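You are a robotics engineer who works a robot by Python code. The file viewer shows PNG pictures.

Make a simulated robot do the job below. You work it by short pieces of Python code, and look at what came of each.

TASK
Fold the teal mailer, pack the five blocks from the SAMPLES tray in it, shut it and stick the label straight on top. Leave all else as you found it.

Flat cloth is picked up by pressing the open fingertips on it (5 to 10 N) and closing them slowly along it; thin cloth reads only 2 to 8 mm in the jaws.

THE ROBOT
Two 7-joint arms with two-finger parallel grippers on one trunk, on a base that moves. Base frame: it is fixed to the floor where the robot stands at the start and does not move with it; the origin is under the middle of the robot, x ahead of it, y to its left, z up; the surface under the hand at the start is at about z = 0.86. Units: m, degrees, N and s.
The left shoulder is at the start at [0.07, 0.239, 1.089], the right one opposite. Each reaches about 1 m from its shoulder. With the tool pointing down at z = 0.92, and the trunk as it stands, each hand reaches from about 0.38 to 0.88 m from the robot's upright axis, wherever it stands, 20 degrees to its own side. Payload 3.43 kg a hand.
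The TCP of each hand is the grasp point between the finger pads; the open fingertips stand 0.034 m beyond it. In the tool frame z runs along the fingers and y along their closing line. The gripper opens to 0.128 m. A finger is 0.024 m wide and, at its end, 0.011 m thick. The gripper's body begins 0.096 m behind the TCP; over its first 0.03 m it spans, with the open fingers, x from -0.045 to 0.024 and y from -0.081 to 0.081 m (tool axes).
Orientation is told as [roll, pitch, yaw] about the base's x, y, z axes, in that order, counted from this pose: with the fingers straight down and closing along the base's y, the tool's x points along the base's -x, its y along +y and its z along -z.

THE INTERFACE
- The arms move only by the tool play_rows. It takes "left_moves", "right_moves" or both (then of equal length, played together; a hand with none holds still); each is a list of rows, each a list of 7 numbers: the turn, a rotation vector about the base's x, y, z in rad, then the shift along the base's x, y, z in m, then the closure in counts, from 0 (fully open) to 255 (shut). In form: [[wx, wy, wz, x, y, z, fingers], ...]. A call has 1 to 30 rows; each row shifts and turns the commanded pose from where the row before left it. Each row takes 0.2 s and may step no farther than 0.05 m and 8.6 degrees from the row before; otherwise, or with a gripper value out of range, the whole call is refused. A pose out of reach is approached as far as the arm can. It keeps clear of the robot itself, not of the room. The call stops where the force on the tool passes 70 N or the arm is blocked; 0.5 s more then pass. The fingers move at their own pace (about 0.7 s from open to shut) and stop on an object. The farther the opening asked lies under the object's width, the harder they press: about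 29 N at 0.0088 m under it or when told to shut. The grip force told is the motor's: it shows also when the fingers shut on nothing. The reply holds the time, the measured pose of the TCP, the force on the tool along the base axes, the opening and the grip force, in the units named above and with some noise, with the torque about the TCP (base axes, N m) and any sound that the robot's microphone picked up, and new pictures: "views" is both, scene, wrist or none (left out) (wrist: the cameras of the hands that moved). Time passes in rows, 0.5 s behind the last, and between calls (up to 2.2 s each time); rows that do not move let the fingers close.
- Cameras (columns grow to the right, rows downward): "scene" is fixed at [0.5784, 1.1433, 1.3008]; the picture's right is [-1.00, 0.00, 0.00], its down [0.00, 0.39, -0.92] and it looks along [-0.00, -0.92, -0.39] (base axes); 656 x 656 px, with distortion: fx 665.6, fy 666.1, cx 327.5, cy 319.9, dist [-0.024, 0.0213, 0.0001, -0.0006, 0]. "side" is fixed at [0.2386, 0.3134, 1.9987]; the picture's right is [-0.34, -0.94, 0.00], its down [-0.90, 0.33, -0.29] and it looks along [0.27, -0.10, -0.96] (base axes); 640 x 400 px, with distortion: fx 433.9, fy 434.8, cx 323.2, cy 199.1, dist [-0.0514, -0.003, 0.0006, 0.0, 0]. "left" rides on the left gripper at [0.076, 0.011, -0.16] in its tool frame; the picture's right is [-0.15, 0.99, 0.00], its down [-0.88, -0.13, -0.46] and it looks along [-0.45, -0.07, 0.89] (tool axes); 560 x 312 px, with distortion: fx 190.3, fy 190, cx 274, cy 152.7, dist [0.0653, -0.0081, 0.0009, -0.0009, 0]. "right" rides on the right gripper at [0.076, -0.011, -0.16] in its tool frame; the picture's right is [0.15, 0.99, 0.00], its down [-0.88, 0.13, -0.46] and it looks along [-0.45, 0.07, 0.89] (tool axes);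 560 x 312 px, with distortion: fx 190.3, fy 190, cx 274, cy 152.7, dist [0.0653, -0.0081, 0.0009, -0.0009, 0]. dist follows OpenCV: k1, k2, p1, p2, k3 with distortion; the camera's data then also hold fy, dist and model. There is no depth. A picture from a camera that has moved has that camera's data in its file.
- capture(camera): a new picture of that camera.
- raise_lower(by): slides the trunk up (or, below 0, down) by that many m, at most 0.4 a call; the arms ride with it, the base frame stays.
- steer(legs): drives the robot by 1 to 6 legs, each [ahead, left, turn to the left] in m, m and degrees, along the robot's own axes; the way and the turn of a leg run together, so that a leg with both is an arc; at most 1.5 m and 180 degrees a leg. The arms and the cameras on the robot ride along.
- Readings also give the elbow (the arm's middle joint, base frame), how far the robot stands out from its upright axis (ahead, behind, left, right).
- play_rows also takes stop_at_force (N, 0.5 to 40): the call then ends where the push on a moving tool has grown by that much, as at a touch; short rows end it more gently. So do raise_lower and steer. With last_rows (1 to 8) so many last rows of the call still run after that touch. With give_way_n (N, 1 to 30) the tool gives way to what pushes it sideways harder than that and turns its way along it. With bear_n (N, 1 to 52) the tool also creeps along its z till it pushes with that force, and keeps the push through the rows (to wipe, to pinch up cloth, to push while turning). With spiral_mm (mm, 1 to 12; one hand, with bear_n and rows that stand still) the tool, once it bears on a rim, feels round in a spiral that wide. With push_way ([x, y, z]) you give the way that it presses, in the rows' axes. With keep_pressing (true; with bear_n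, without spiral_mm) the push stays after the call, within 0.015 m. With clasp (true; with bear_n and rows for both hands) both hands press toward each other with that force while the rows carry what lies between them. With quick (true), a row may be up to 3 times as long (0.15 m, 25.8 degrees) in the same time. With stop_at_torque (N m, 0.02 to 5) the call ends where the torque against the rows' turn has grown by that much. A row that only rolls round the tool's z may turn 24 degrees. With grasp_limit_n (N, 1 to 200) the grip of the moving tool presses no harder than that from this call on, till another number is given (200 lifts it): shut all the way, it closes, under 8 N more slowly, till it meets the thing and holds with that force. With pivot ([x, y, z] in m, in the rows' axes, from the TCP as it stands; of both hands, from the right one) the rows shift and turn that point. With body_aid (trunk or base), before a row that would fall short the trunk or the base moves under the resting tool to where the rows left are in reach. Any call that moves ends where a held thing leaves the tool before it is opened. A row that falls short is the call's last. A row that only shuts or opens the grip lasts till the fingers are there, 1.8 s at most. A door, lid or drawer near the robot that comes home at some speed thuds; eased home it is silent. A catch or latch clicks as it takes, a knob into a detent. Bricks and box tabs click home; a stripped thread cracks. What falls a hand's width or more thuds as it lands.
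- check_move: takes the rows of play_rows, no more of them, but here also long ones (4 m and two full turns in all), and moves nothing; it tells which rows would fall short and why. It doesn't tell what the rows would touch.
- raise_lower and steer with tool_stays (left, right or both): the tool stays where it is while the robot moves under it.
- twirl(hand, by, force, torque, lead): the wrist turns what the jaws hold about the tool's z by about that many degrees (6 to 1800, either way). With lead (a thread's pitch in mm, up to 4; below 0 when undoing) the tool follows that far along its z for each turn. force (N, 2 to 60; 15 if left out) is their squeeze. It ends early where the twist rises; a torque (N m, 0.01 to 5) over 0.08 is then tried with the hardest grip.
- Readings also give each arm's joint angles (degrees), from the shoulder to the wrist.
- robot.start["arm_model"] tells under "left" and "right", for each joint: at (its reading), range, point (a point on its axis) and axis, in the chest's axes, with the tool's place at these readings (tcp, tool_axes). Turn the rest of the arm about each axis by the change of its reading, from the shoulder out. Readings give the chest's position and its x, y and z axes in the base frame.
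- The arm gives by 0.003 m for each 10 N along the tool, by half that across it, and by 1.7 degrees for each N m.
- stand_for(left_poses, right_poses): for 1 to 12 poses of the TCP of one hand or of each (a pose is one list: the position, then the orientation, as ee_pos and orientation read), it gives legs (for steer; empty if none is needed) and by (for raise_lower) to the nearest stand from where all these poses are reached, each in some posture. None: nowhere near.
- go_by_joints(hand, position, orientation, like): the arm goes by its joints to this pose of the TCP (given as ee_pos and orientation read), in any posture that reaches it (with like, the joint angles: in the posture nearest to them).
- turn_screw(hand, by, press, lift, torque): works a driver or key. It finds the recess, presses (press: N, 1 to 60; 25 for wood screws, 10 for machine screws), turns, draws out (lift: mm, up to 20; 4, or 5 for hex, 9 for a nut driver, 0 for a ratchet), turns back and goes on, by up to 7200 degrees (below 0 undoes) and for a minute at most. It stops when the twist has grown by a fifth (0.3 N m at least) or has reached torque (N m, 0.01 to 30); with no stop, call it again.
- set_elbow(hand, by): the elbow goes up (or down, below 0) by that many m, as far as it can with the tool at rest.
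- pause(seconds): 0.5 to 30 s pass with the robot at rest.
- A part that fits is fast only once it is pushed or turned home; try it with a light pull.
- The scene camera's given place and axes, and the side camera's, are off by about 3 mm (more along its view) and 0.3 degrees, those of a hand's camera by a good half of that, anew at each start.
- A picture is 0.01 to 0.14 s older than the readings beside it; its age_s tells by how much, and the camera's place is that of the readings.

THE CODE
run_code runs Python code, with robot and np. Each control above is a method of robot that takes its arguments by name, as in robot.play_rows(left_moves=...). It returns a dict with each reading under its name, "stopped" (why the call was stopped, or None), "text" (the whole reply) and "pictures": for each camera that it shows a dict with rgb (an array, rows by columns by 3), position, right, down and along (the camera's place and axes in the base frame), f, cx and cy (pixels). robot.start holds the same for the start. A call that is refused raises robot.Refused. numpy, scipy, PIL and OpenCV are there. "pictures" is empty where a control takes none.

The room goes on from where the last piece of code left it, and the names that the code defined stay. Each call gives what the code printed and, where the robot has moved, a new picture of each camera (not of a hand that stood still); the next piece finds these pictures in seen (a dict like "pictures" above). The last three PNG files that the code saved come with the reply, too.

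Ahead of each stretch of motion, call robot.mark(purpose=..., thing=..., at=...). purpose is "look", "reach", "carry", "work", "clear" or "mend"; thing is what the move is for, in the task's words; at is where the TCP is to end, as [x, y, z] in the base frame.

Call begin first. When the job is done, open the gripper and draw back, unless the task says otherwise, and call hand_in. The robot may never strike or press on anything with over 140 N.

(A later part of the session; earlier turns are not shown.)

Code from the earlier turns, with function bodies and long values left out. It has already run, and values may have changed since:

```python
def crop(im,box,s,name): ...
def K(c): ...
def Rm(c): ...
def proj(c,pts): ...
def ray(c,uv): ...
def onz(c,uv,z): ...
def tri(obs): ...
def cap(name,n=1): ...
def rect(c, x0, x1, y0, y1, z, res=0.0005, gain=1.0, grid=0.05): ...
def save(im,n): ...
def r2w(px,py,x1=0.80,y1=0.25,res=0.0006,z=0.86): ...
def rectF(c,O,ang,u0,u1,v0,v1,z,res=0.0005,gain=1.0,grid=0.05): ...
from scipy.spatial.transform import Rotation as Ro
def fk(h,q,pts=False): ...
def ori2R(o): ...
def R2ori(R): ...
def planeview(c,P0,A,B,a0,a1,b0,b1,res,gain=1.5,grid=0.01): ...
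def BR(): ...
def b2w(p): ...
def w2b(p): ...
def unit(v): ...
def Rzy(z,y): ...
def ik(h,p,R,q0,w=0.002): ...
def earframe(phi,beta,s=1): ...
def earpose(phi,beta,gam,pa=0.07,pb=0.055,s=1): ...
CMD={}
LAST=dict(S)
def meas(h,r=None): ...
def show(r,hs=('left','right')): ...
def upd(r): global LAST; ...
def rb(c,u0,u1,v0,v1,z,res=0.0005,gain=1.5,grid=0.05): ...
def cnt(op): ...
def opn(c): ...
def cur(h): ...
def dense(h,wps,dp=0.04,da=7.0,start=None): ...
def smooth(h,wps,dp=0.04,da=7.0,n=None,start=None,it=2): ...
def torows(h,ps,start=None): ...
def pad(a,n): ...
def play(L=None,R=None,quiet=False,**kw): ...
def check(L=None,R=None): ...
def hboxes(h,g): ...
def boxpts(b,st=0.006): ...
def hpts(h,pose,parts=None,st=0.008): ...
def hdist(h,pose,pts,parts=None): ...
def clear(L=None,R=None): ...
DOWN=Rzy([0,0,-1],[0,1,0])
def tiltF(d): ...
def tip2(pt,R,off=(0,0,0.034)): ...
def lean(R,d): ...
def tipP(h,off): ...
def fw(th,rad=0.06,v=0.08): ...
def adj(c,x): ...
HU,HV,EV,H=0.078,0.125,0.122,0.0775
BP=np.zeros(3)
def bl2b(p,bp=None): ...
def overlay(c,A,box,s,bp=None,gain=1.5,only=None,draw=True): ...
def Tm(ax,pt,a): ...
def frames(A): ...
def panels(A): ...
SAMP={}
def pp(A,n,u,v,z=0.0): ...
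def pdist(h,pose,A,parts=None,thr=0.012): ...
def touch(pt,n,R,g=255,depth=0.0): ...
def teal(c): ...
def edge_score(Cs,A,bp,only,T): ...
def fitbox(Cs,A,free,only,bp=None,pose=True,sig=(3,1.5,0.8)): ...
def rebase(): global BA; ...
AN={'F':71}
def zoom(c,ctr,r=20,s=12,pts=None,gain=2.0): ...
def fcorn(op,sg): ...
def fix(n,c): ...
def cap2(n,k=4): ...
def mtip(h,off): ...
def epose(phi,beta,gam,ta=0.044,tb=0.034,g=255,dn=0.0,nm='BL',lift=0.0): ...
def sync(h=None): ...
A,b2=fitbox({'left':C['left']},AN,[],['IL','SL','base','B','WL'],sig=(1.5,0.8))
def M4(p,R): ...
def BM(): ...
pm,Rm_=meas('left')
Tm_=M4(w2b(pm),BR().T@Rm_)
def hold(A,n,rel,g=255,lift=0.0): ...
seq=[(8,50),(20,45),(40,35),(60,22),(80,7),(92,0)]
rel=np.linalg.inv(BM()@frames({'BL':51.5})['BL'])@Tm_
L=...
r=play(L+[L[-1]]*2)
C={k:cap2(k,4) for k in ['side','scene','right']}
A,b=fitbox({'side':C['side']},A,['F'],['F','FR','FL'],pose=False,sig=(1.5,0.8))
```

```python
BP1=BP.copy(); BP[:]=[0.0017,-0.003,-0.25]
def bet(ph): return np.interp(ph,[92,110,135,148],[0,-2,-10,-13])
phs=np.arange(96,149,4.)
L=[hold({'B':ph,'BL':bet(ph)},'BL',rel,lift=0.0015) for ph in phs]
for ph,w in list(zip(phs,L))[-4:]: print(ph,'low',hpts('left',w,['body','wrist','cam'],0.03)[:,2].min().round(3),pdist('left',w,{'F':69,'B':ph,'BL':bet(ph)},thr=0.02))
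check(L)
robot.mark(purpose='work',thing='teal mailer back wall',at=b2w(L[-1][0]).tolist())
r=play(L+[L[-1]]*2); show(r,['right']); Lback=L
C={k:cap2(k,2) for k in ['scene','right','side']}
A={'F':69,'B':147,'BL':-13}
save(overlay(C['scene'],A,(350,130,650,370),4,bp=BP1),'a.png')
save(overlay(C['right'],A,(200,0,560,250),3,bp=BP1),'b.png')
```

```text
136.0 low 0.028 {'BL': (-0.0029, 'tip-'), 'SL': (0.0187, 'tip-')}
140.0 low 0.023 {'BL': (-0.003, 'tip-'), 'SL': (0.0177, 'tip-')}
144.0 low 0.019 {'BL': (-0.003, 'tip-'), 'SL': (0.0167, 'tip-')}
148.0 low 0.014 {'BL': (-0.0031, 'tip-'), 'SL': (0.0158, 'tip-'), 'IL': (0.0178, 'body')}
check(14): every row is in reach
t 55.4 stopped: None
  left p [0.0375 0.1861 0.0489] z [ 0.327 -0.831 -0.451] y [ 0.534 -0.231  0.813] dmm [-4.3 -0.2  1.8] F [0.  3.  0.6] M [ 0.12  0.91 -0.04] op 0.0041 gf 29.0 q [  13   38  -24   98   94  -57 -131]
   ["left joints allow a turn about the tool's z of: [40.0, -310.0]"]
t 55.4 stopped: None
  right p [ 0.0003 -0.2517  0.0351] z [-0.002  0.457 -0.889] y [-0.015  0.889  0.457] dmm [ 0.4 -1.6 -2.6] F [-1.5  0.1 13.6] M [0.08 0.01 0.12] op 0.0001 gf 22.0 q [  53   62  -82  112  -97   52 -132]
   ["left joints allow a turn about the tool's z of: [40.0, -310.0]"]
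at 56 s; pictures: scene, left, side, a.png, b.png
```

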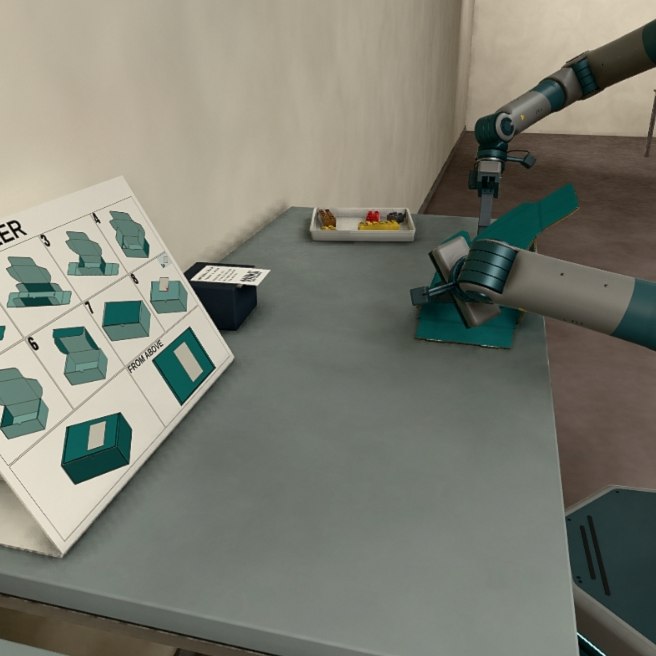

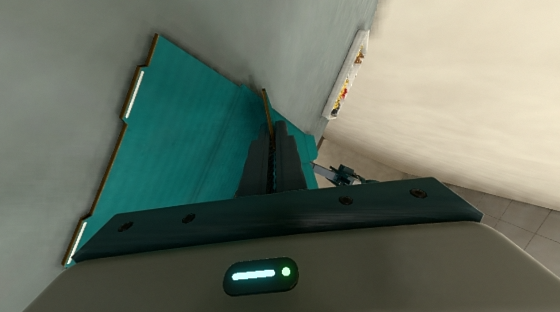

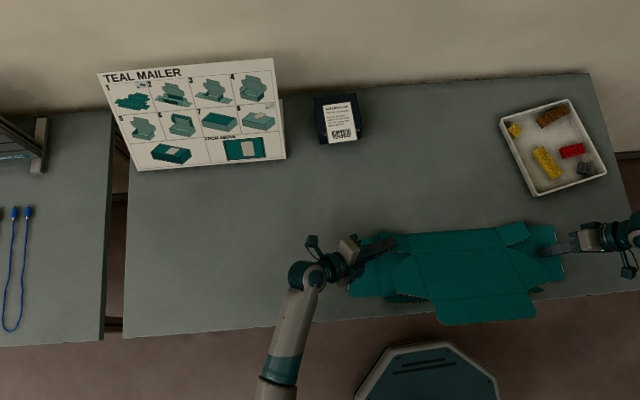

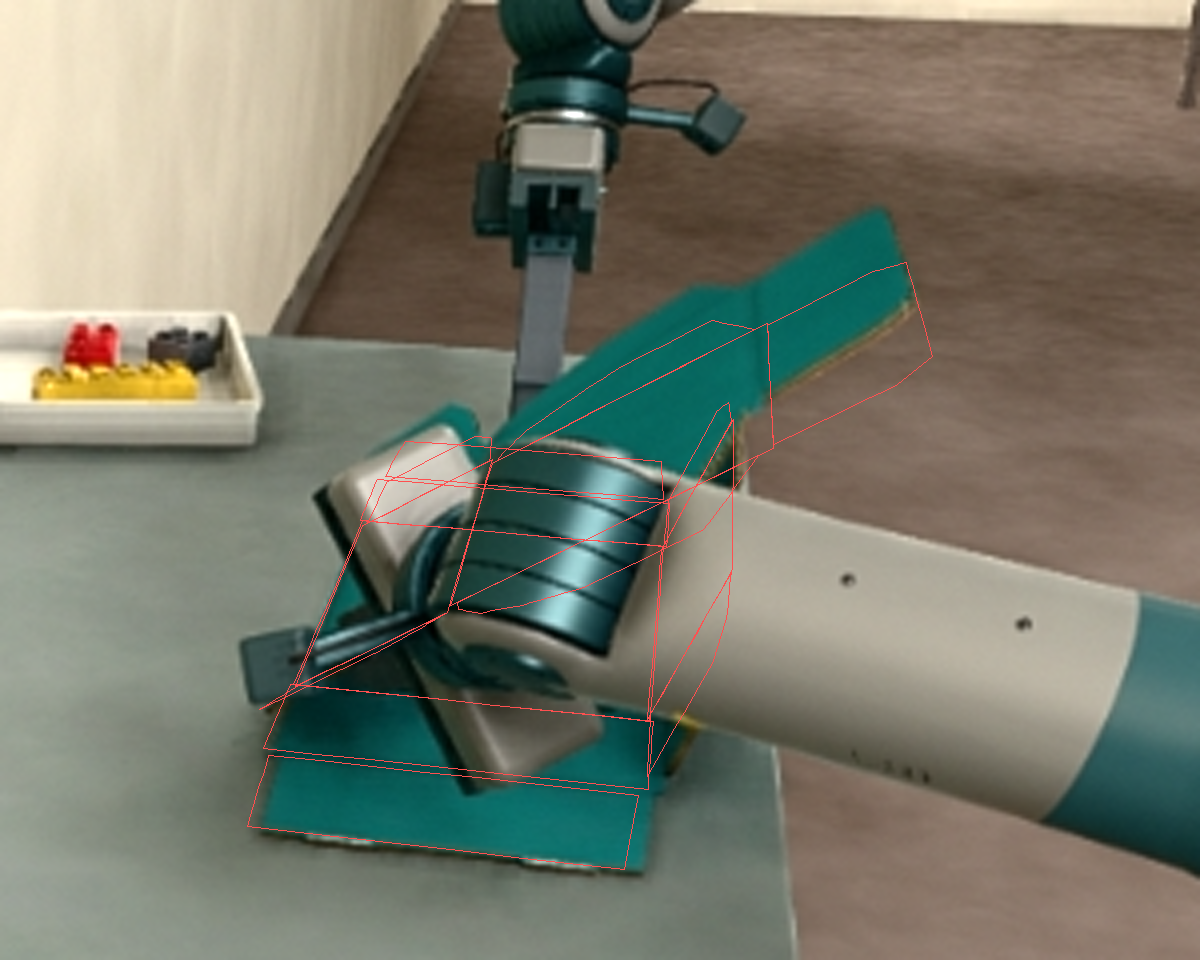

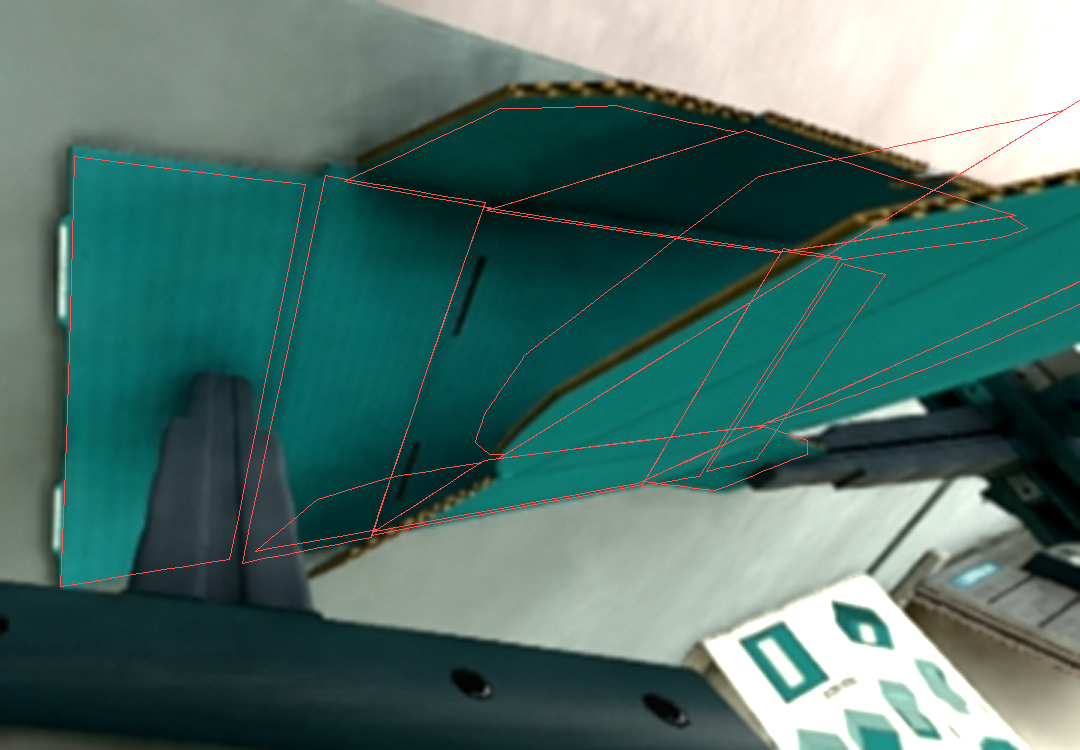

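```python
sq=[(ph,bet(ph)) for ph in np.arange(142,91,-6.)]+[(88,0),(83,3),(79,8),(77,14)]+[(76,be) for be in np.arange(20,135,6.)]
L=[hold({'B':ph,'BL':be},'BL',rel,lift=0.001) for ph,be in sq]
for (ph,be),w in list(zip(sq,L))[12::3]+[(sq[-1],L[-1])]: print(ph,be,w[0].round(3),pdist('left',w,{'F':69,'B':ph,'BL':be},thr=0.02))
clear(L); check(L)
```

```text
77 14 [0.078 0.186 0.061] {'BL': (-0.0016, 'tip-')}
76 32.0 [0.059 0.178 0.066] {'BL': (-0.0017, 'tip-')}
76 50.0 [0.043 0.164 0.07 ] {'BL': (-0.0017, 'tip-')}
76 68.0 [0.032 0.146 0.073] {'BL': (-0.0018, 'tip-')}
76 86.0 [0.027 0.125 0.074] {'BL': (-0.0018, 'tip-')}
76 104.0 [0.028 0.103 0.074] {'BL': (-0.0019, 'tip-')}
76 122.0 [0.036 0.083 0.072] {'BL': (-0.002, 'tip-')}
76 134.0 [0.045 0.071 0.07 ] {'B': (0.0169, 'tip-'), 'BL': (-0.002, 'tip-')}
hand-hand (0.1235, 'wrist') row 32 lowest body {'left': np.float64(0.02), 'right': np.float64(0.085)}
check(33): every row is in reach
at 56 s; pictures: scene, side
```

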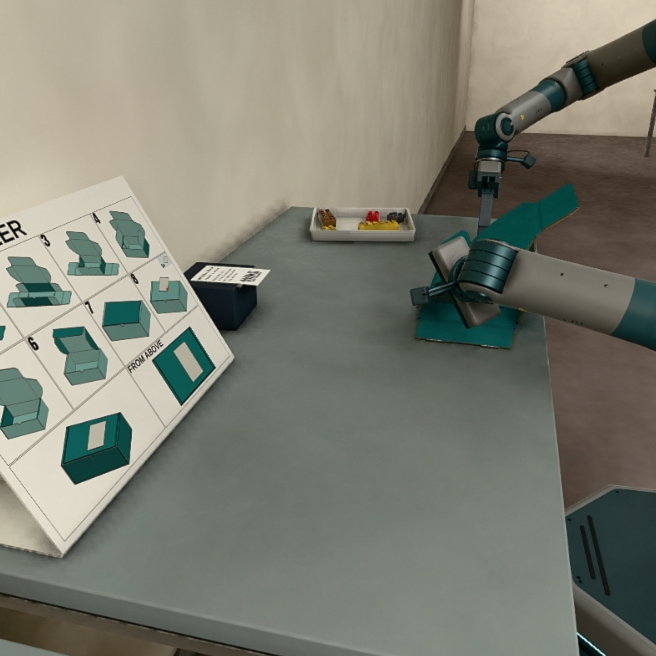

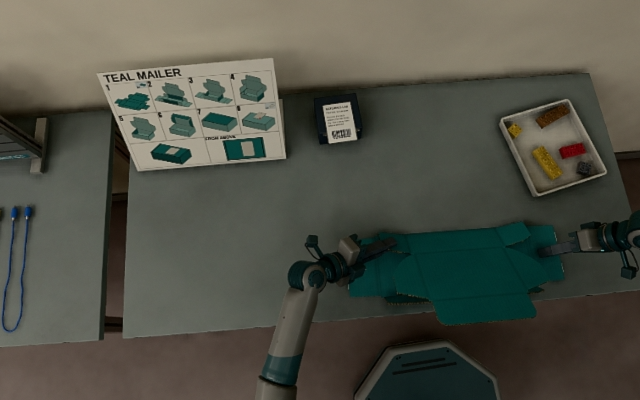

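```python
robot.mark(purpose='work',thing='teal mailer back wall and back left ear',at=b2w(L[-1][0]).tolist())
r=play(L[:26])
F=np.linalg.norm(r['left_ft_force'])
if not r['stopped'] and F<12:
    r=play(L[26:]+[L[-1]]*2)
show(r,['right']); print(w2b(r['left_elbow']))
C={k:cap2(k,2) for k in ['scene','right','side']}
A={'F':69,'B':76,'BL':134}
save(overlay(C['scene'],A,(350,130,650,370),4,bp=BP1),'a.png')
save(overlay(C['right'],A,(200,0,560,250),3,bp=BP1),'b.png')
```

```text
t 62.2 stopped: None
  left p [0.0222 0.1158 0.0747] z [ 0.697  0.03  -0.717] y [-0.033  0.999  0.01 ] dmm [-4.2 -1.5  0.6] F [ 1.5  1.8 -0.3] M [ 0.01 -0.06  0.06] op 0.0016 gf 29.1 q [ 10  15 -38 127  -9 -91  37]
   ["left joints allow a turn about the tool's z of: [310.0, -70.0]"]
t 64.5 stopped: None
  left p [0.0403 0.0688 0.0713] z [ 0.473  0.593 -0.652] y [-0.674  0.72   0.166] dmm [-4.3 -2.4  1.8] F [0.8 4.4 0.2] M [ 0.07 -0.1   0.08] op 0.0017 gf 29.0 q [  18   -7  -46  102  -45 -113   59]
   ["left joints allow a turn about the tool's z of: [230.0, 0.0]"]
t 64.5 stopped: None
  right p [-2.00e-04 -2.52e-01  3.58e-02] z [-0.002  0.46  -0.888] y [-0.011  0.888  0.46 ] dmm [-0.2 -1.8 -1.9] F [-0.8 -1.  13.7] M [0.07 0.01 0.01] op 0.0001 gf 21.6 q [  53   62  -82  112  -97   52 -132]
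   ["left joints allow a turn about the tool's z of: [230.0, 0.0]"]
[-0.29559792  0.14753252  0.0936    ]
at 64 s; pictures: scene, left, side, a.png, b.png
```

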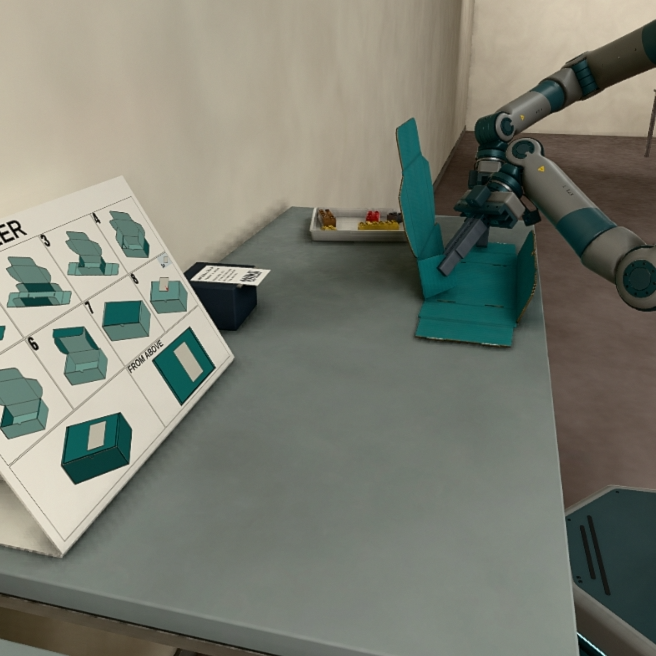

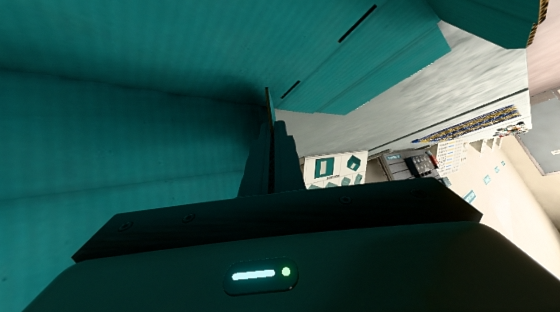

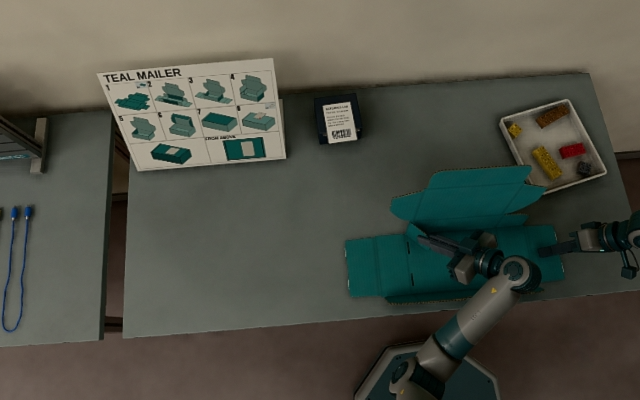

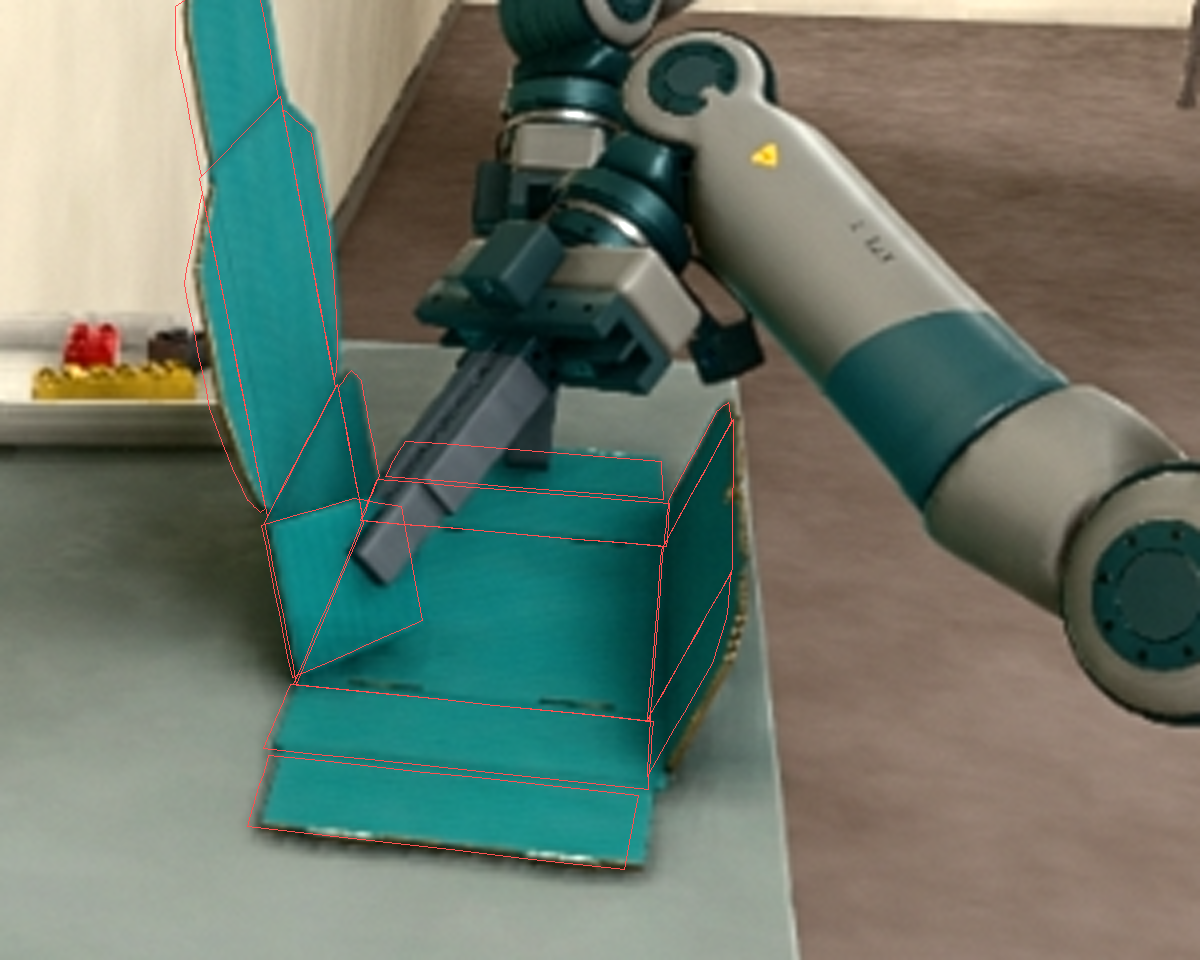

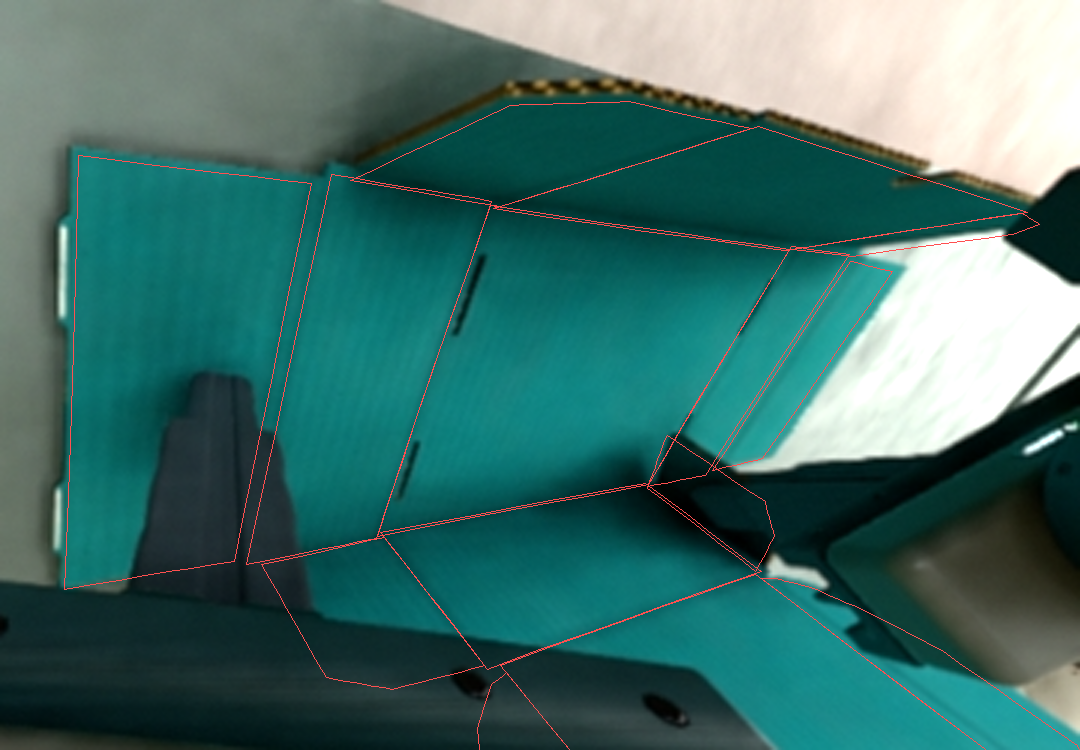

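```python
def yawed(R,d): return Ro.from_euler('z',d,degrees=True).as_matrix()@R
L1=[hold({'B':ph,'BL':be},'BL',rel,lift=0.0005) for ph,be in [(76,127),(75,120),(75,113),(74,106),(73,99),(72,92),(71,85),(70,78)]]
p,R,g=L1[-1]; L1+=[(p,R,cnt(0.024))]
robot.mark(purpose='clear',thing='teal mailer back left ear',at=b2w(p-0.06*R[:,2]).tolist())
r=play(L1+[(p-0.01*R[:,2],R,cnt(0.026)),(p-0.035*R[:,2],R,cnt(0.03)),(p-0.06*R[:,2],R,cnt(0.035))]); sync('left')
C={k:cap2(k,3) for k in ['scene','right','side']}
BP[:]=BP1
A,b=fitbox({'side':C['side']},{'F':69,'B':66,'BL':66},[],['IR','IL','SR','SL','base'],sig=(2,1,0.8)); BP[:]=b
A,b=fitbox({'scene':C['scene']},A,['B','lid'] if 'lid' in A else ['B'],['B','lid','WL','WR','tuck','BR'],pose=False,sig=(4,2,1))
save(overlay(C['scene'],A,(320,100,620,370),4),'a.png')
save(overlay(C['right'],A,(200,0,560,250),3),'b.png')
save(overlay(C['side'],A,(330,130,600,340),4,gain=2),'c.png')
```

```text
t 68.4 stopped: None
  left p [-0.0037  0.1443  0.1257] z [ 0.603 -0.181 -0.777] y [ 0.201  0.977 -0.071] dmm [-3.4 -0.6  0.7] F [-0.7  0.3 -0.7] M [ 0.02 -0.   -0.01] op 0.035 gf 0.1 q [ 11  18 -24 136  16 -98  23]
   ["left joints allow a turn about the tool's z of: [300.0, -70.0]"]
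bp [-0.0014 -0.0056  0.6009] {'F': 69, 'B': 66, 'BL': 66}
bp [-0.0014 -0.0056  0.6009] {'F': 69, 'B': np.float64(66.8), 'BL': 66}
at 68 s; pictures: scene, left, side, a.png, b.png, c.png
```

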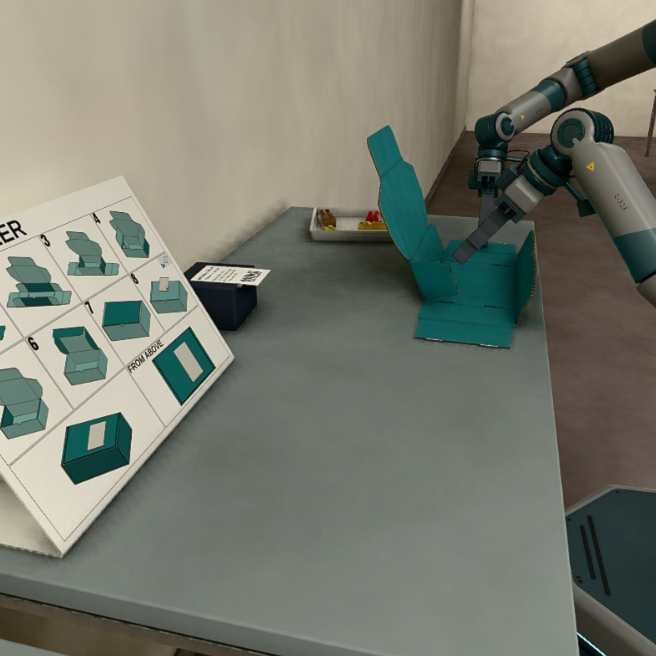

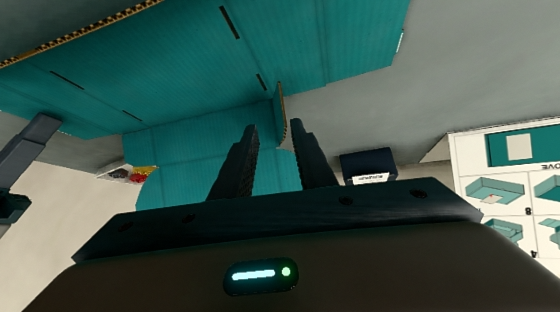

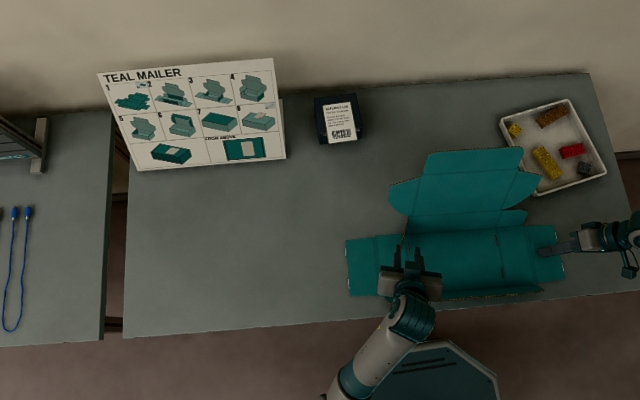

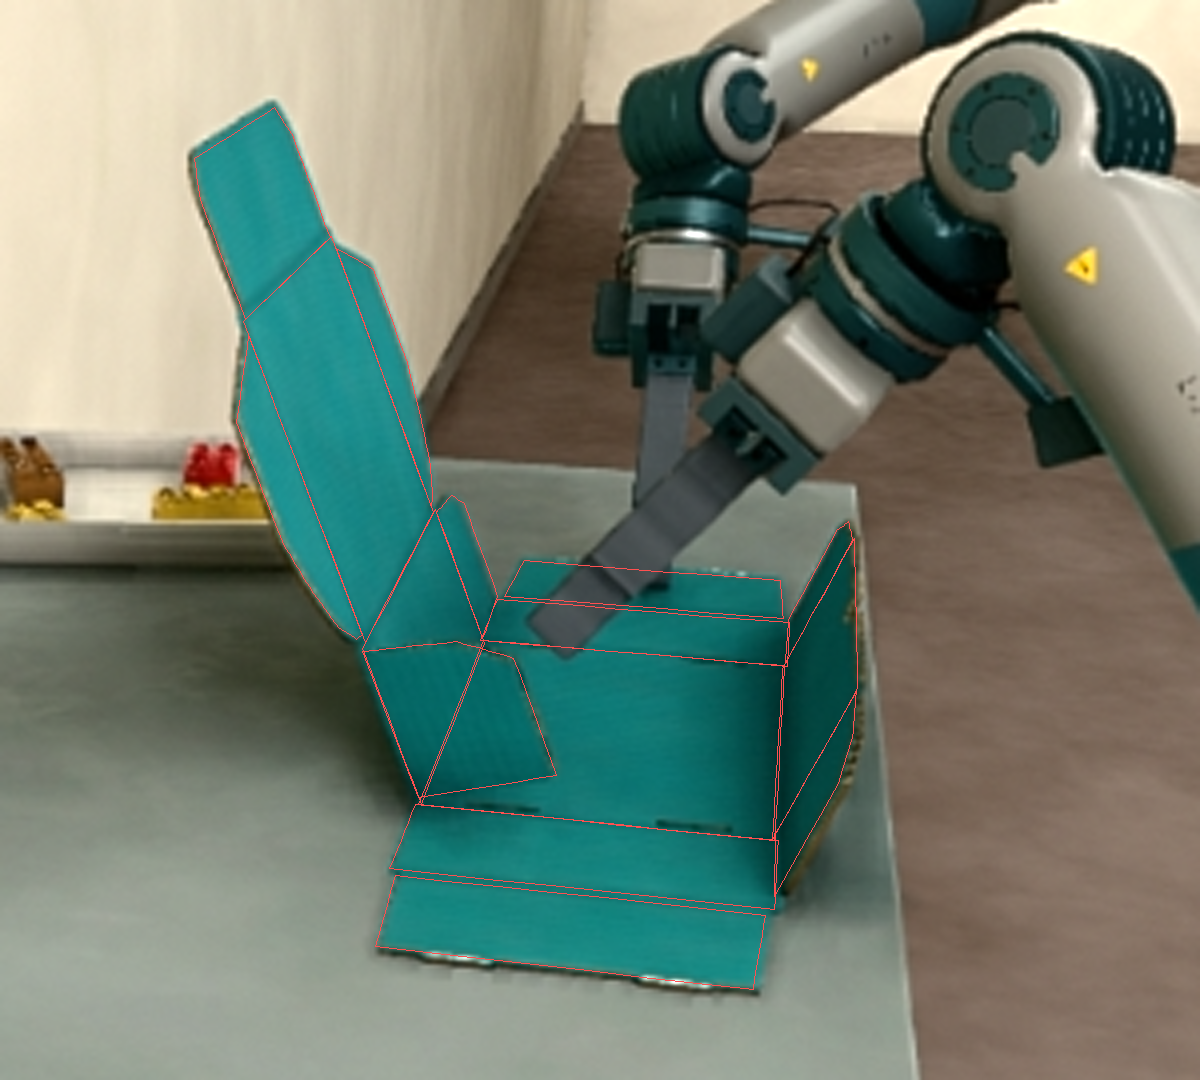

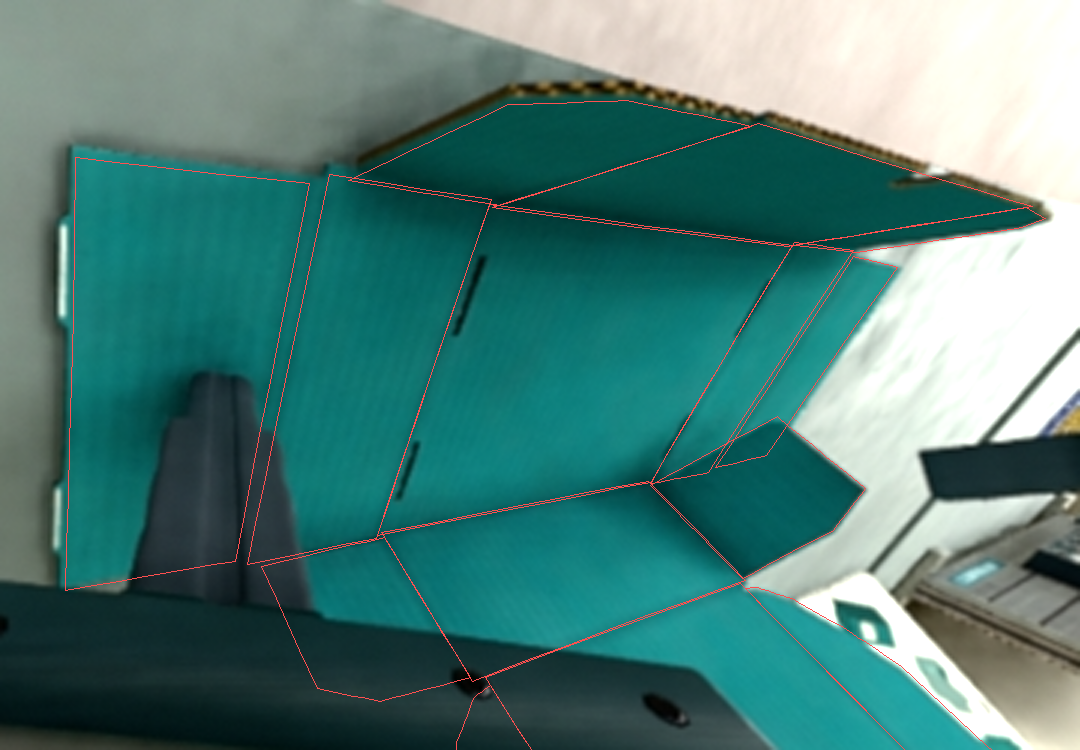

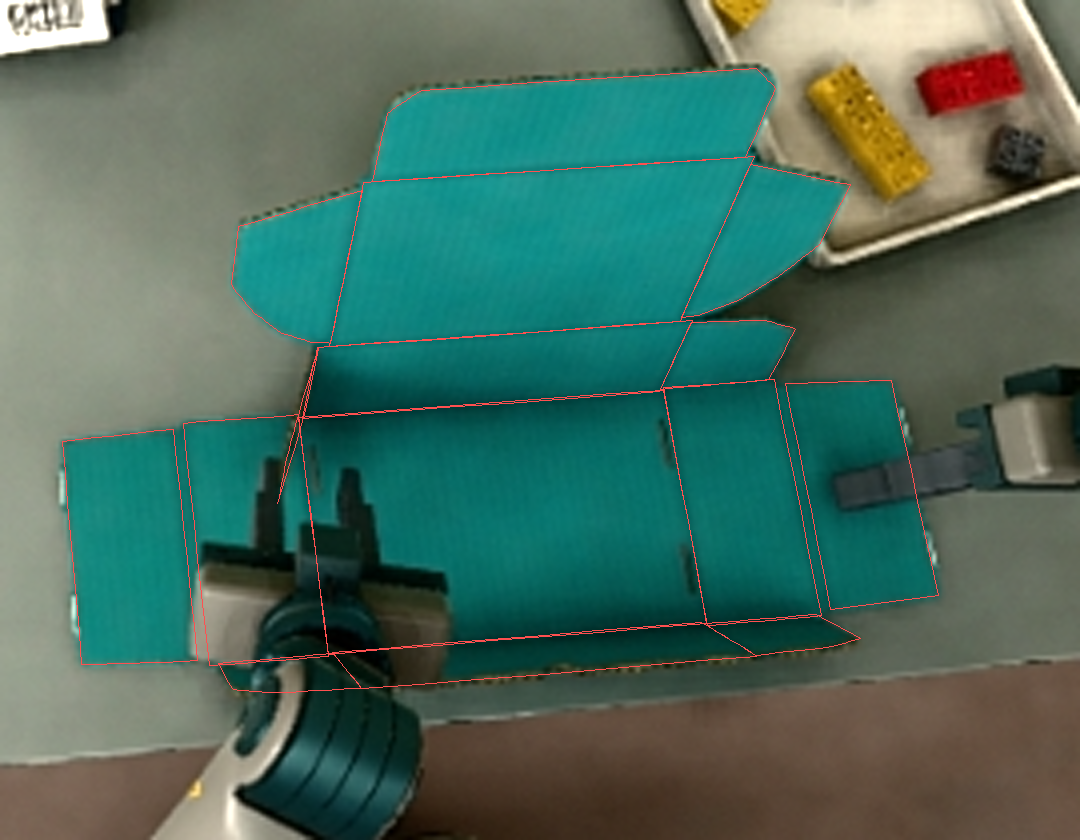

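```python
BP[0]-=0.0007
rebase(); AN={'F':69,'B':67,'BL':66}
RH=yawed(DOWN,-90); gH=cnt(0.09); print(RH.round(2))
p,R,g=cur('left')
Rmid=Ro.from_rotvec(0.6*Ro.from_matrix(RH@R.T).as_rotvec()).as_matrix()@R
L=smooth('left',[([-0.008,0.07,0.135],Rmid,cnt(0.06)),([-0.008,0.06,0.085],RH,gH),([-0.008,0.06,0.046],RH,gH)],dp=0.03,it=1)
print([pdist('left',w,AN) for w in L]); clear(L); check(L)
```

```text
[[-0.  1.  0.]
 [ 1.  0.  0.]
 [ 0.  0. -1.]]
[{}, {}, {}, {}, {}, {}, {}, {}, {}, {}, {}, {}, {}, {'base': (0.009, 'tip-')}]
hand-hand (0.2325, 'body') row 13 lowest body {'left': np.float64(0.142), 'right': np.float64(0.085)}
check(14): every row is in reach
at 68 s; pictures: scene, side
```

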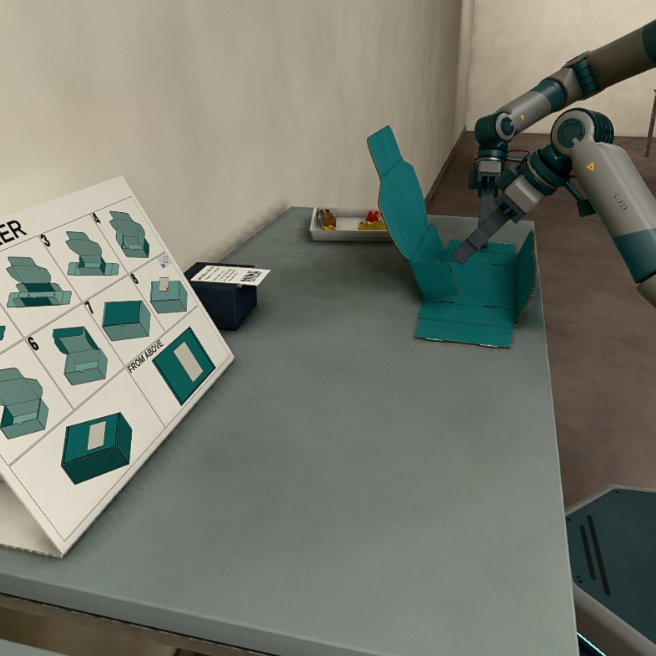

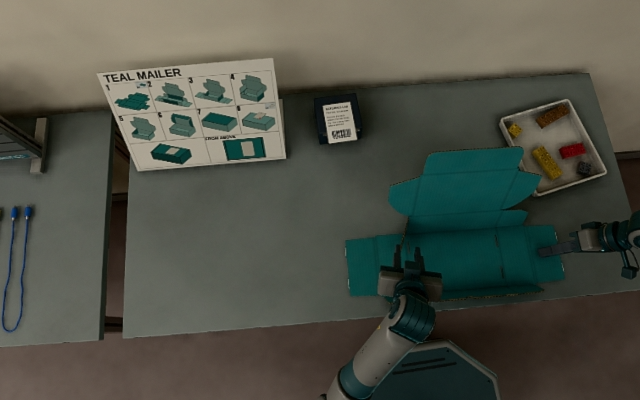

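```python
robot.mark(purpose='reach',thing='teal mailer base',at=b2w([-0.008,0.06,0.037]).tolist())
r=play(L+[L[-1]]); sync('left')
robot.mark(purpose='work',thing='teal mailer base',at=b2w([-0.008,0.06,0.037]).tolist())
r=play([cur('left')]*2,bear_n=25,keep_pressing=True); show(r,['right'])
FP=['tip+','tip-','fin+','fin-']
def push(h,A,n,u,v,R,gap=0.0,g=255):
    pt,nn=pp(A,n,u,v); p=touch(pt,nn,R,g)
    pts=bl2b((SAMP[n]@frames(A)[n].T)[:,:3])
    for i in range(60):
        d=hdist(h,(p,R,g),pts,FP)[0]
        if d>=0.0012: break
        p=p-nn*0.0005
    # back off until the whole finger is on the outer side
    return (p-nn*gap,R,g)
def RW(w,y=(0,1,0)): return Rzy(-unit(w),y)
def earpush(h,nm,be,R,gap=0.0,a=0.056,b=0.036):
    s=1 if nm[1]=='L' else -1; d=1 if nm[0]=='B' else -1
    return push(h,{**AN,nm:be},nm,d*(HU+b),s*(EV+a),R,gap)
sync('right')
Ra=RW([0.28,-0.66,0.70]); Rb=RW([0.0,-0.45,0.89])
def mixR(Ra,Rb,s): return Ro.from_rotvec(np.clip(s,0,1)*Ro.from_matrix(Rb@Ra.T).as_rotvec()).as_matrix()@Ra
bes=list(range(0,131,10))+[137]
WB=[earpush('right','BR',be,mixR(Ra,Rb,be/110)) for be in bes]
p,R,g=cur('right')
st=earpush('right','BR',0,Ra,gap=0.010)
app=smooth('right',[(p+[0,-0.005,0.03],R,255),(st[0]+[-0.02,-0.06,0.005],Ra,255),(st[0]+[0.003,-0.04,0],Ra,255),st],dp=0.025,it=1)
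print([pdist('right',w,AN) for w in app])
for be,w in zip(bes,WB): print(be,w[0].round(3),pdist('right',w,{**AN,'BR':be}))
clear(R=app+WB); check(R=app+WB)
```

```text
t 71.9 stopped: None
  left p [-0.0082  0.0575  0.0468] z [-0.     0.002 -1.   ] y [1. 0. 0.] dmm [-0.2 -2.5  0.8] F [0.3 0.4 0.9] M [-0.01  0.03 -0.01] op 0.09 gf 0.0 q [ 54  22 -76 108  58 -98 -15]
   ["left joints allow a turn about the tool's z of: [170.0, -200.0]"]
t 72.8 stopped: None
  left p [-0.0087  0.0592  0.0375] z [ 0.002  0.    -1.   ] y [1.    0.002 0.002] dmm [-0.5  1.7 -9.3] F [-2.2  2.3  6.3] M [0.05 0.03 0.01] op 0.0896 gf 0.1 q [ 53  22 -77 107  57 -97 -16]
   ["left joints allow a turn about the tool's z of: [170.0, -200.0]"]
t 72.8 stopped: None
  right p [-0.0008 -0.2468  0.0359] z [ 0.005  0.459 -0.889] y [-0.002  0.889  0.459] dmm [-0.3 -2.3 -1.8] F [ 0.  -1.2 12.6] M [ 0.1  -0.06  0.02] op 0.0001 gf 21.5 q [  53   62  -82  112  -98   52 -132]
   ["left joints allow a turn about the tool's z of: [170.0, -200.0]"]
[{}, {}, {}, {}, {}, {}, {}, {'BR': (0.0101, 'tip+')}]
0 [ 0.115 -0.201  0.053] {'BR': (0.0001, 'tip+')}
10 [ 0.104 -0.206  0.054] {'BR': (0.0002, 'tip+')}
20 [ 0.094 -0.205  0.057] {'BR': (0.0006, 'tip+')}
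30 [ 0.085 -0.201  0.062] {'BR': (0.001, 'tip+'), 'WR': (0.0105, 'body')}
40 [ 0.077 -0.195  0.066] {'BR': (0.0011, 'tip+'), 'WR': (0.0027, 'body')}
50 [ 0.07  -0.188  0.07 ] {'BR': (0.0011, 'tip+')}
60 [ 0.064 -0.18   0.074] {'BR': (0.0011, 'tip+')}
70 [ 0.059 -0.171  0.077] {'BR': (0.0011, 'tip+')}
80 [ 0.053 -0.161  0.079] {'BR': (0.0012, 'tip+')}
90 [ 0.043 -0.15   0.081] {'BR': (0.0, 'tip+')}
100 [ 0.033 -0.14   0.082] {'BR': (0.0007, 'tip+')}
110 [ 0.031 -0.13   0.081] {'BR': (0.0008, 'tip+')}
120 [ 0.035 -0.121  0.08 ] {'BR': (0.001, 'tip+')}
130 [ 0.039 -0.113  0.078] {'BR': (0.0011, 'tip+')}
137 [ 0.044 -0.108  0.076] {'BR': (0.001, 'tip+')}
hand-hand (0.0936, 'body') row 22 lowest body {'left': np.float64(0.131), 'right': np.float64(0.05)}
check(23): every row is in reach
at 73 s; pictures: scene, left, side
```

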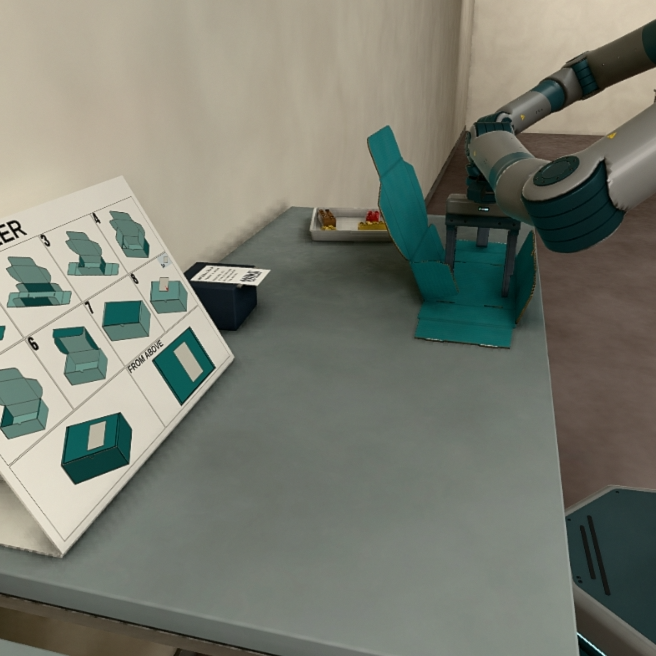

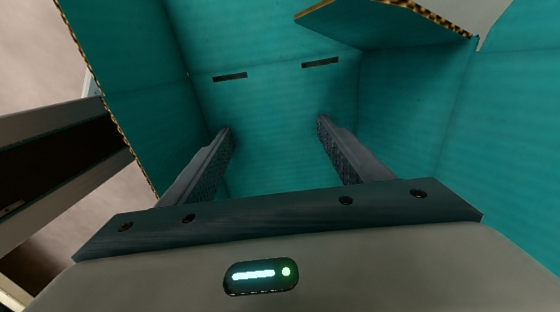

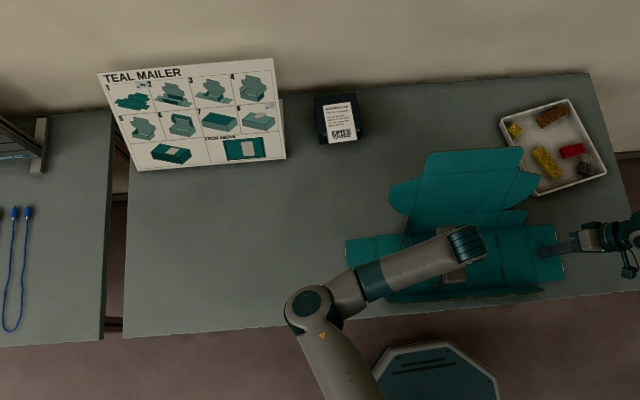

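```python
r=play([cur('left')]*4,bear_n=25,keep_pressing=True)
Rm1=RW([0.08,-0.70,0.71]); Rb=RW([0.0,-0.48,0.88])
def Rbe(be): return mixR(Ra,Rm1,be/50) if be<50 else mixR(Rm1,Rb,(be-50)/75)
WB=[earpush('right','BR',be,Rbe(be)) for be in bes]
print([pdist('right',w,{**AN,'BR':be},['body','wrist','cam']) for be,w in zip(bes,WB)])
if r['left_ft_force'][2]>18:
    robot.mark(purpose='reach',thing='teal mailer back right ear',at=b2w(st[0]).tolist())
    r=play(R=app); print(np.round((meas('right')[0]-CMD['right'][0])@BR()*1000,1))
    C={k:cap2(k,2) for k in ['right','side']}
    save(overlay(C['right'],AN,(100,0,500,230),3),'a.png')
```

```text
t 73.7 stopped: None
  left p [-0.0087  0.0593  0.0373] z [ 0.002  0.    -1.   ] y [1.    0.002 0.002] dmm [-0.4  0.4  1.7] F [-4.4  2.8 25.3] M [0.09 0.14 0.01] op 0.0896 gf 0.0 q [ 53  22 -77 106  57 -97 -16]
   ["left joints allow a turn about the tool's z of: [170.0, -200.0]"]
[{}, {}, {}, {}, {}, {}, {}, {}, {}, {}, {}, {}, {}, {}, {}]
t 76.5 stopped: None
  right p [ 0.1248 -0.201   0.0478] z [-0.281  0.66  -0.697] y [0.25  0.752 0.61 ] dmm [ 0.6  0.1 -1.2] F [ 0.5 -0.3  0.3] M [-0.01 -0.    0.  ] op 0.0001 gf 21.5 q [  59   41  -77   68  -61   73 -154]
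   ["right joints allow a turn about the tool's z of: [360.0, -20.0]"]
[ 0.6  0.1 -1.2]
at 77 s; pictures: scene, right, side, a.png
```

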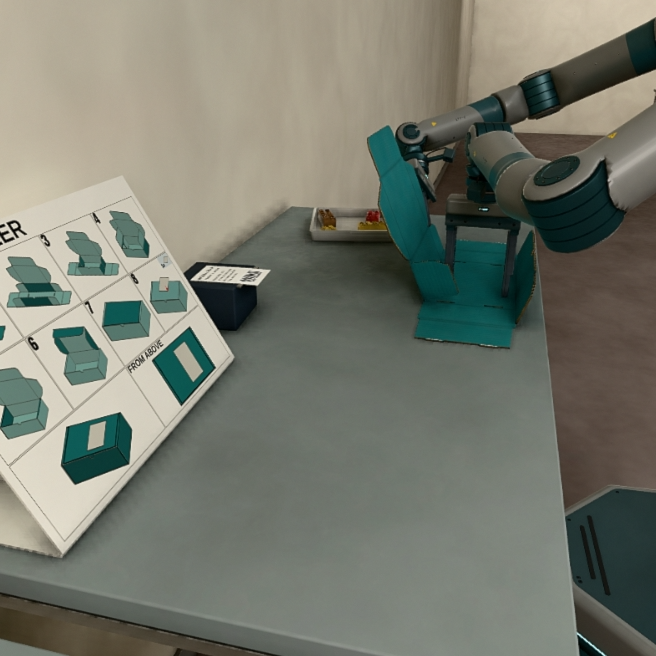

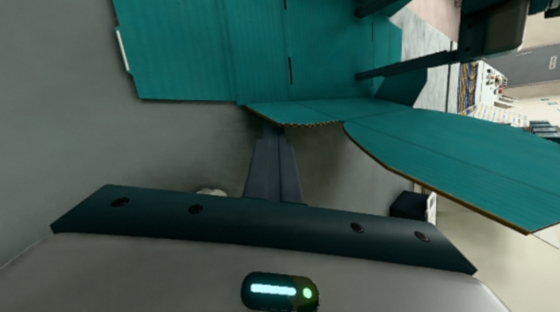

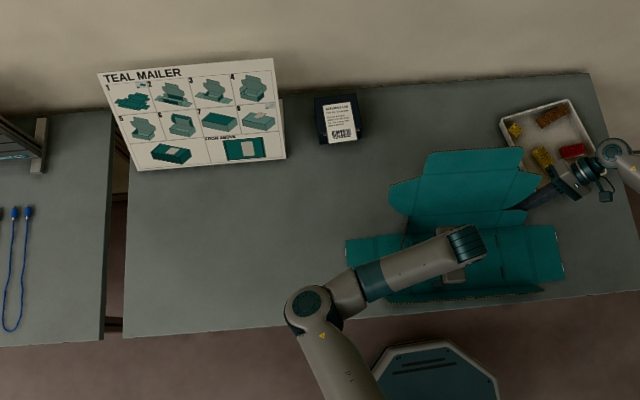

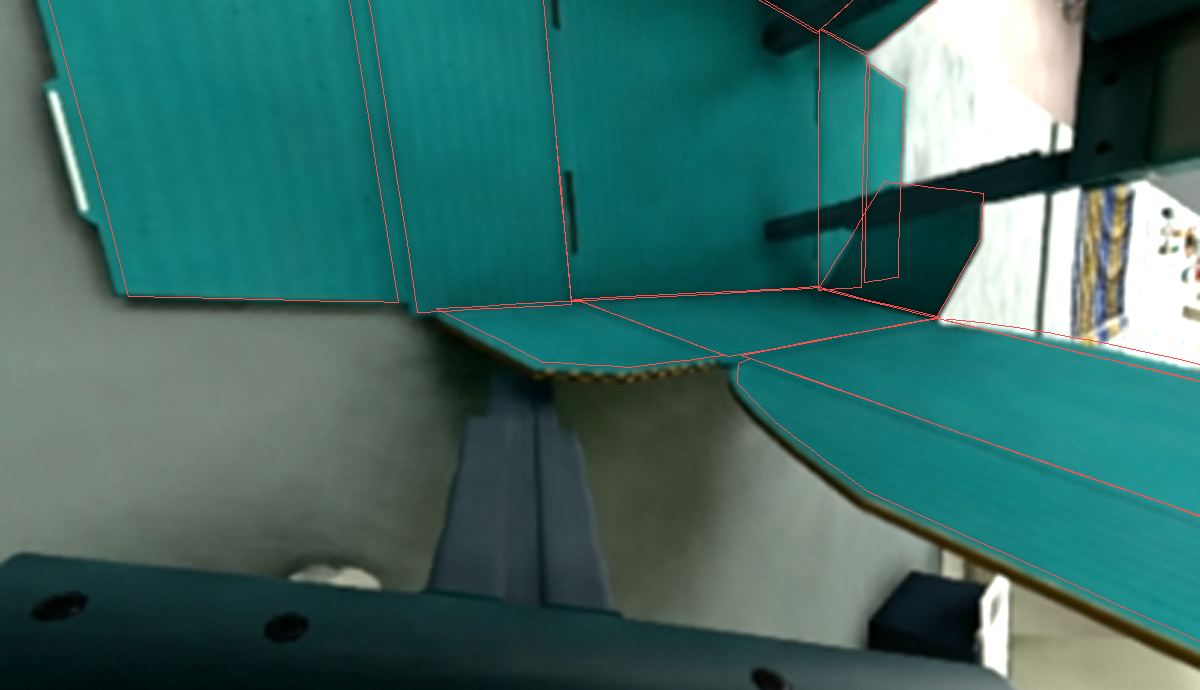

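```python
robot.mark(purpose='work',thing='teal mailer back right ear',at=b2w(WB[-1][0]).tolist())
r=play(R=dense('right',WB)+[WB[-1]]); show(r,['left'])
C={k:cap2(k,2) for k in ['right','side','scene']}
A={**AN,'BR':135}
save(overlay(C['right'],A,(100,0,500,230),3),'a.png')
save(overlay(C['scene'],A,(350,100,600,370),4),'b.png')
```

```text
t 80.6 stopped: None
  right p [ 0.0425 -0.1083  0.0735] z [-0.003  0.474 -0.88 ] y [0.005 0.88  0.474] dmm [-1.   0.  -1.8] F [-0.  -0.6  0.5] M [-0.01 -0.   -0.01] op 0.0001 gf 21.9 q [  62   45  -85  109 -102   57 -116]
   ["right joints allow a turn about the tool's z of: [290.0, -50.0]"]
t 80.6 stopped: None
  left p [-0.0086  0.0593  0.0373] z [-0.002 -0.    -1.   ] y [ 1.     0.    -0.002] dmm [-0.5  0.3  7.6] F [-5.2  2.5 23.4] M [0.09 0.08 0.09] op 0.0896 gf 0.0 q [ 53  22 -77 107  57 -97 -16]
   ["right joints allow a turn about the tool's z of: [290.0, -50.0]"]
at 81 s; pictures: scene, right, side, a.png, b.png
```

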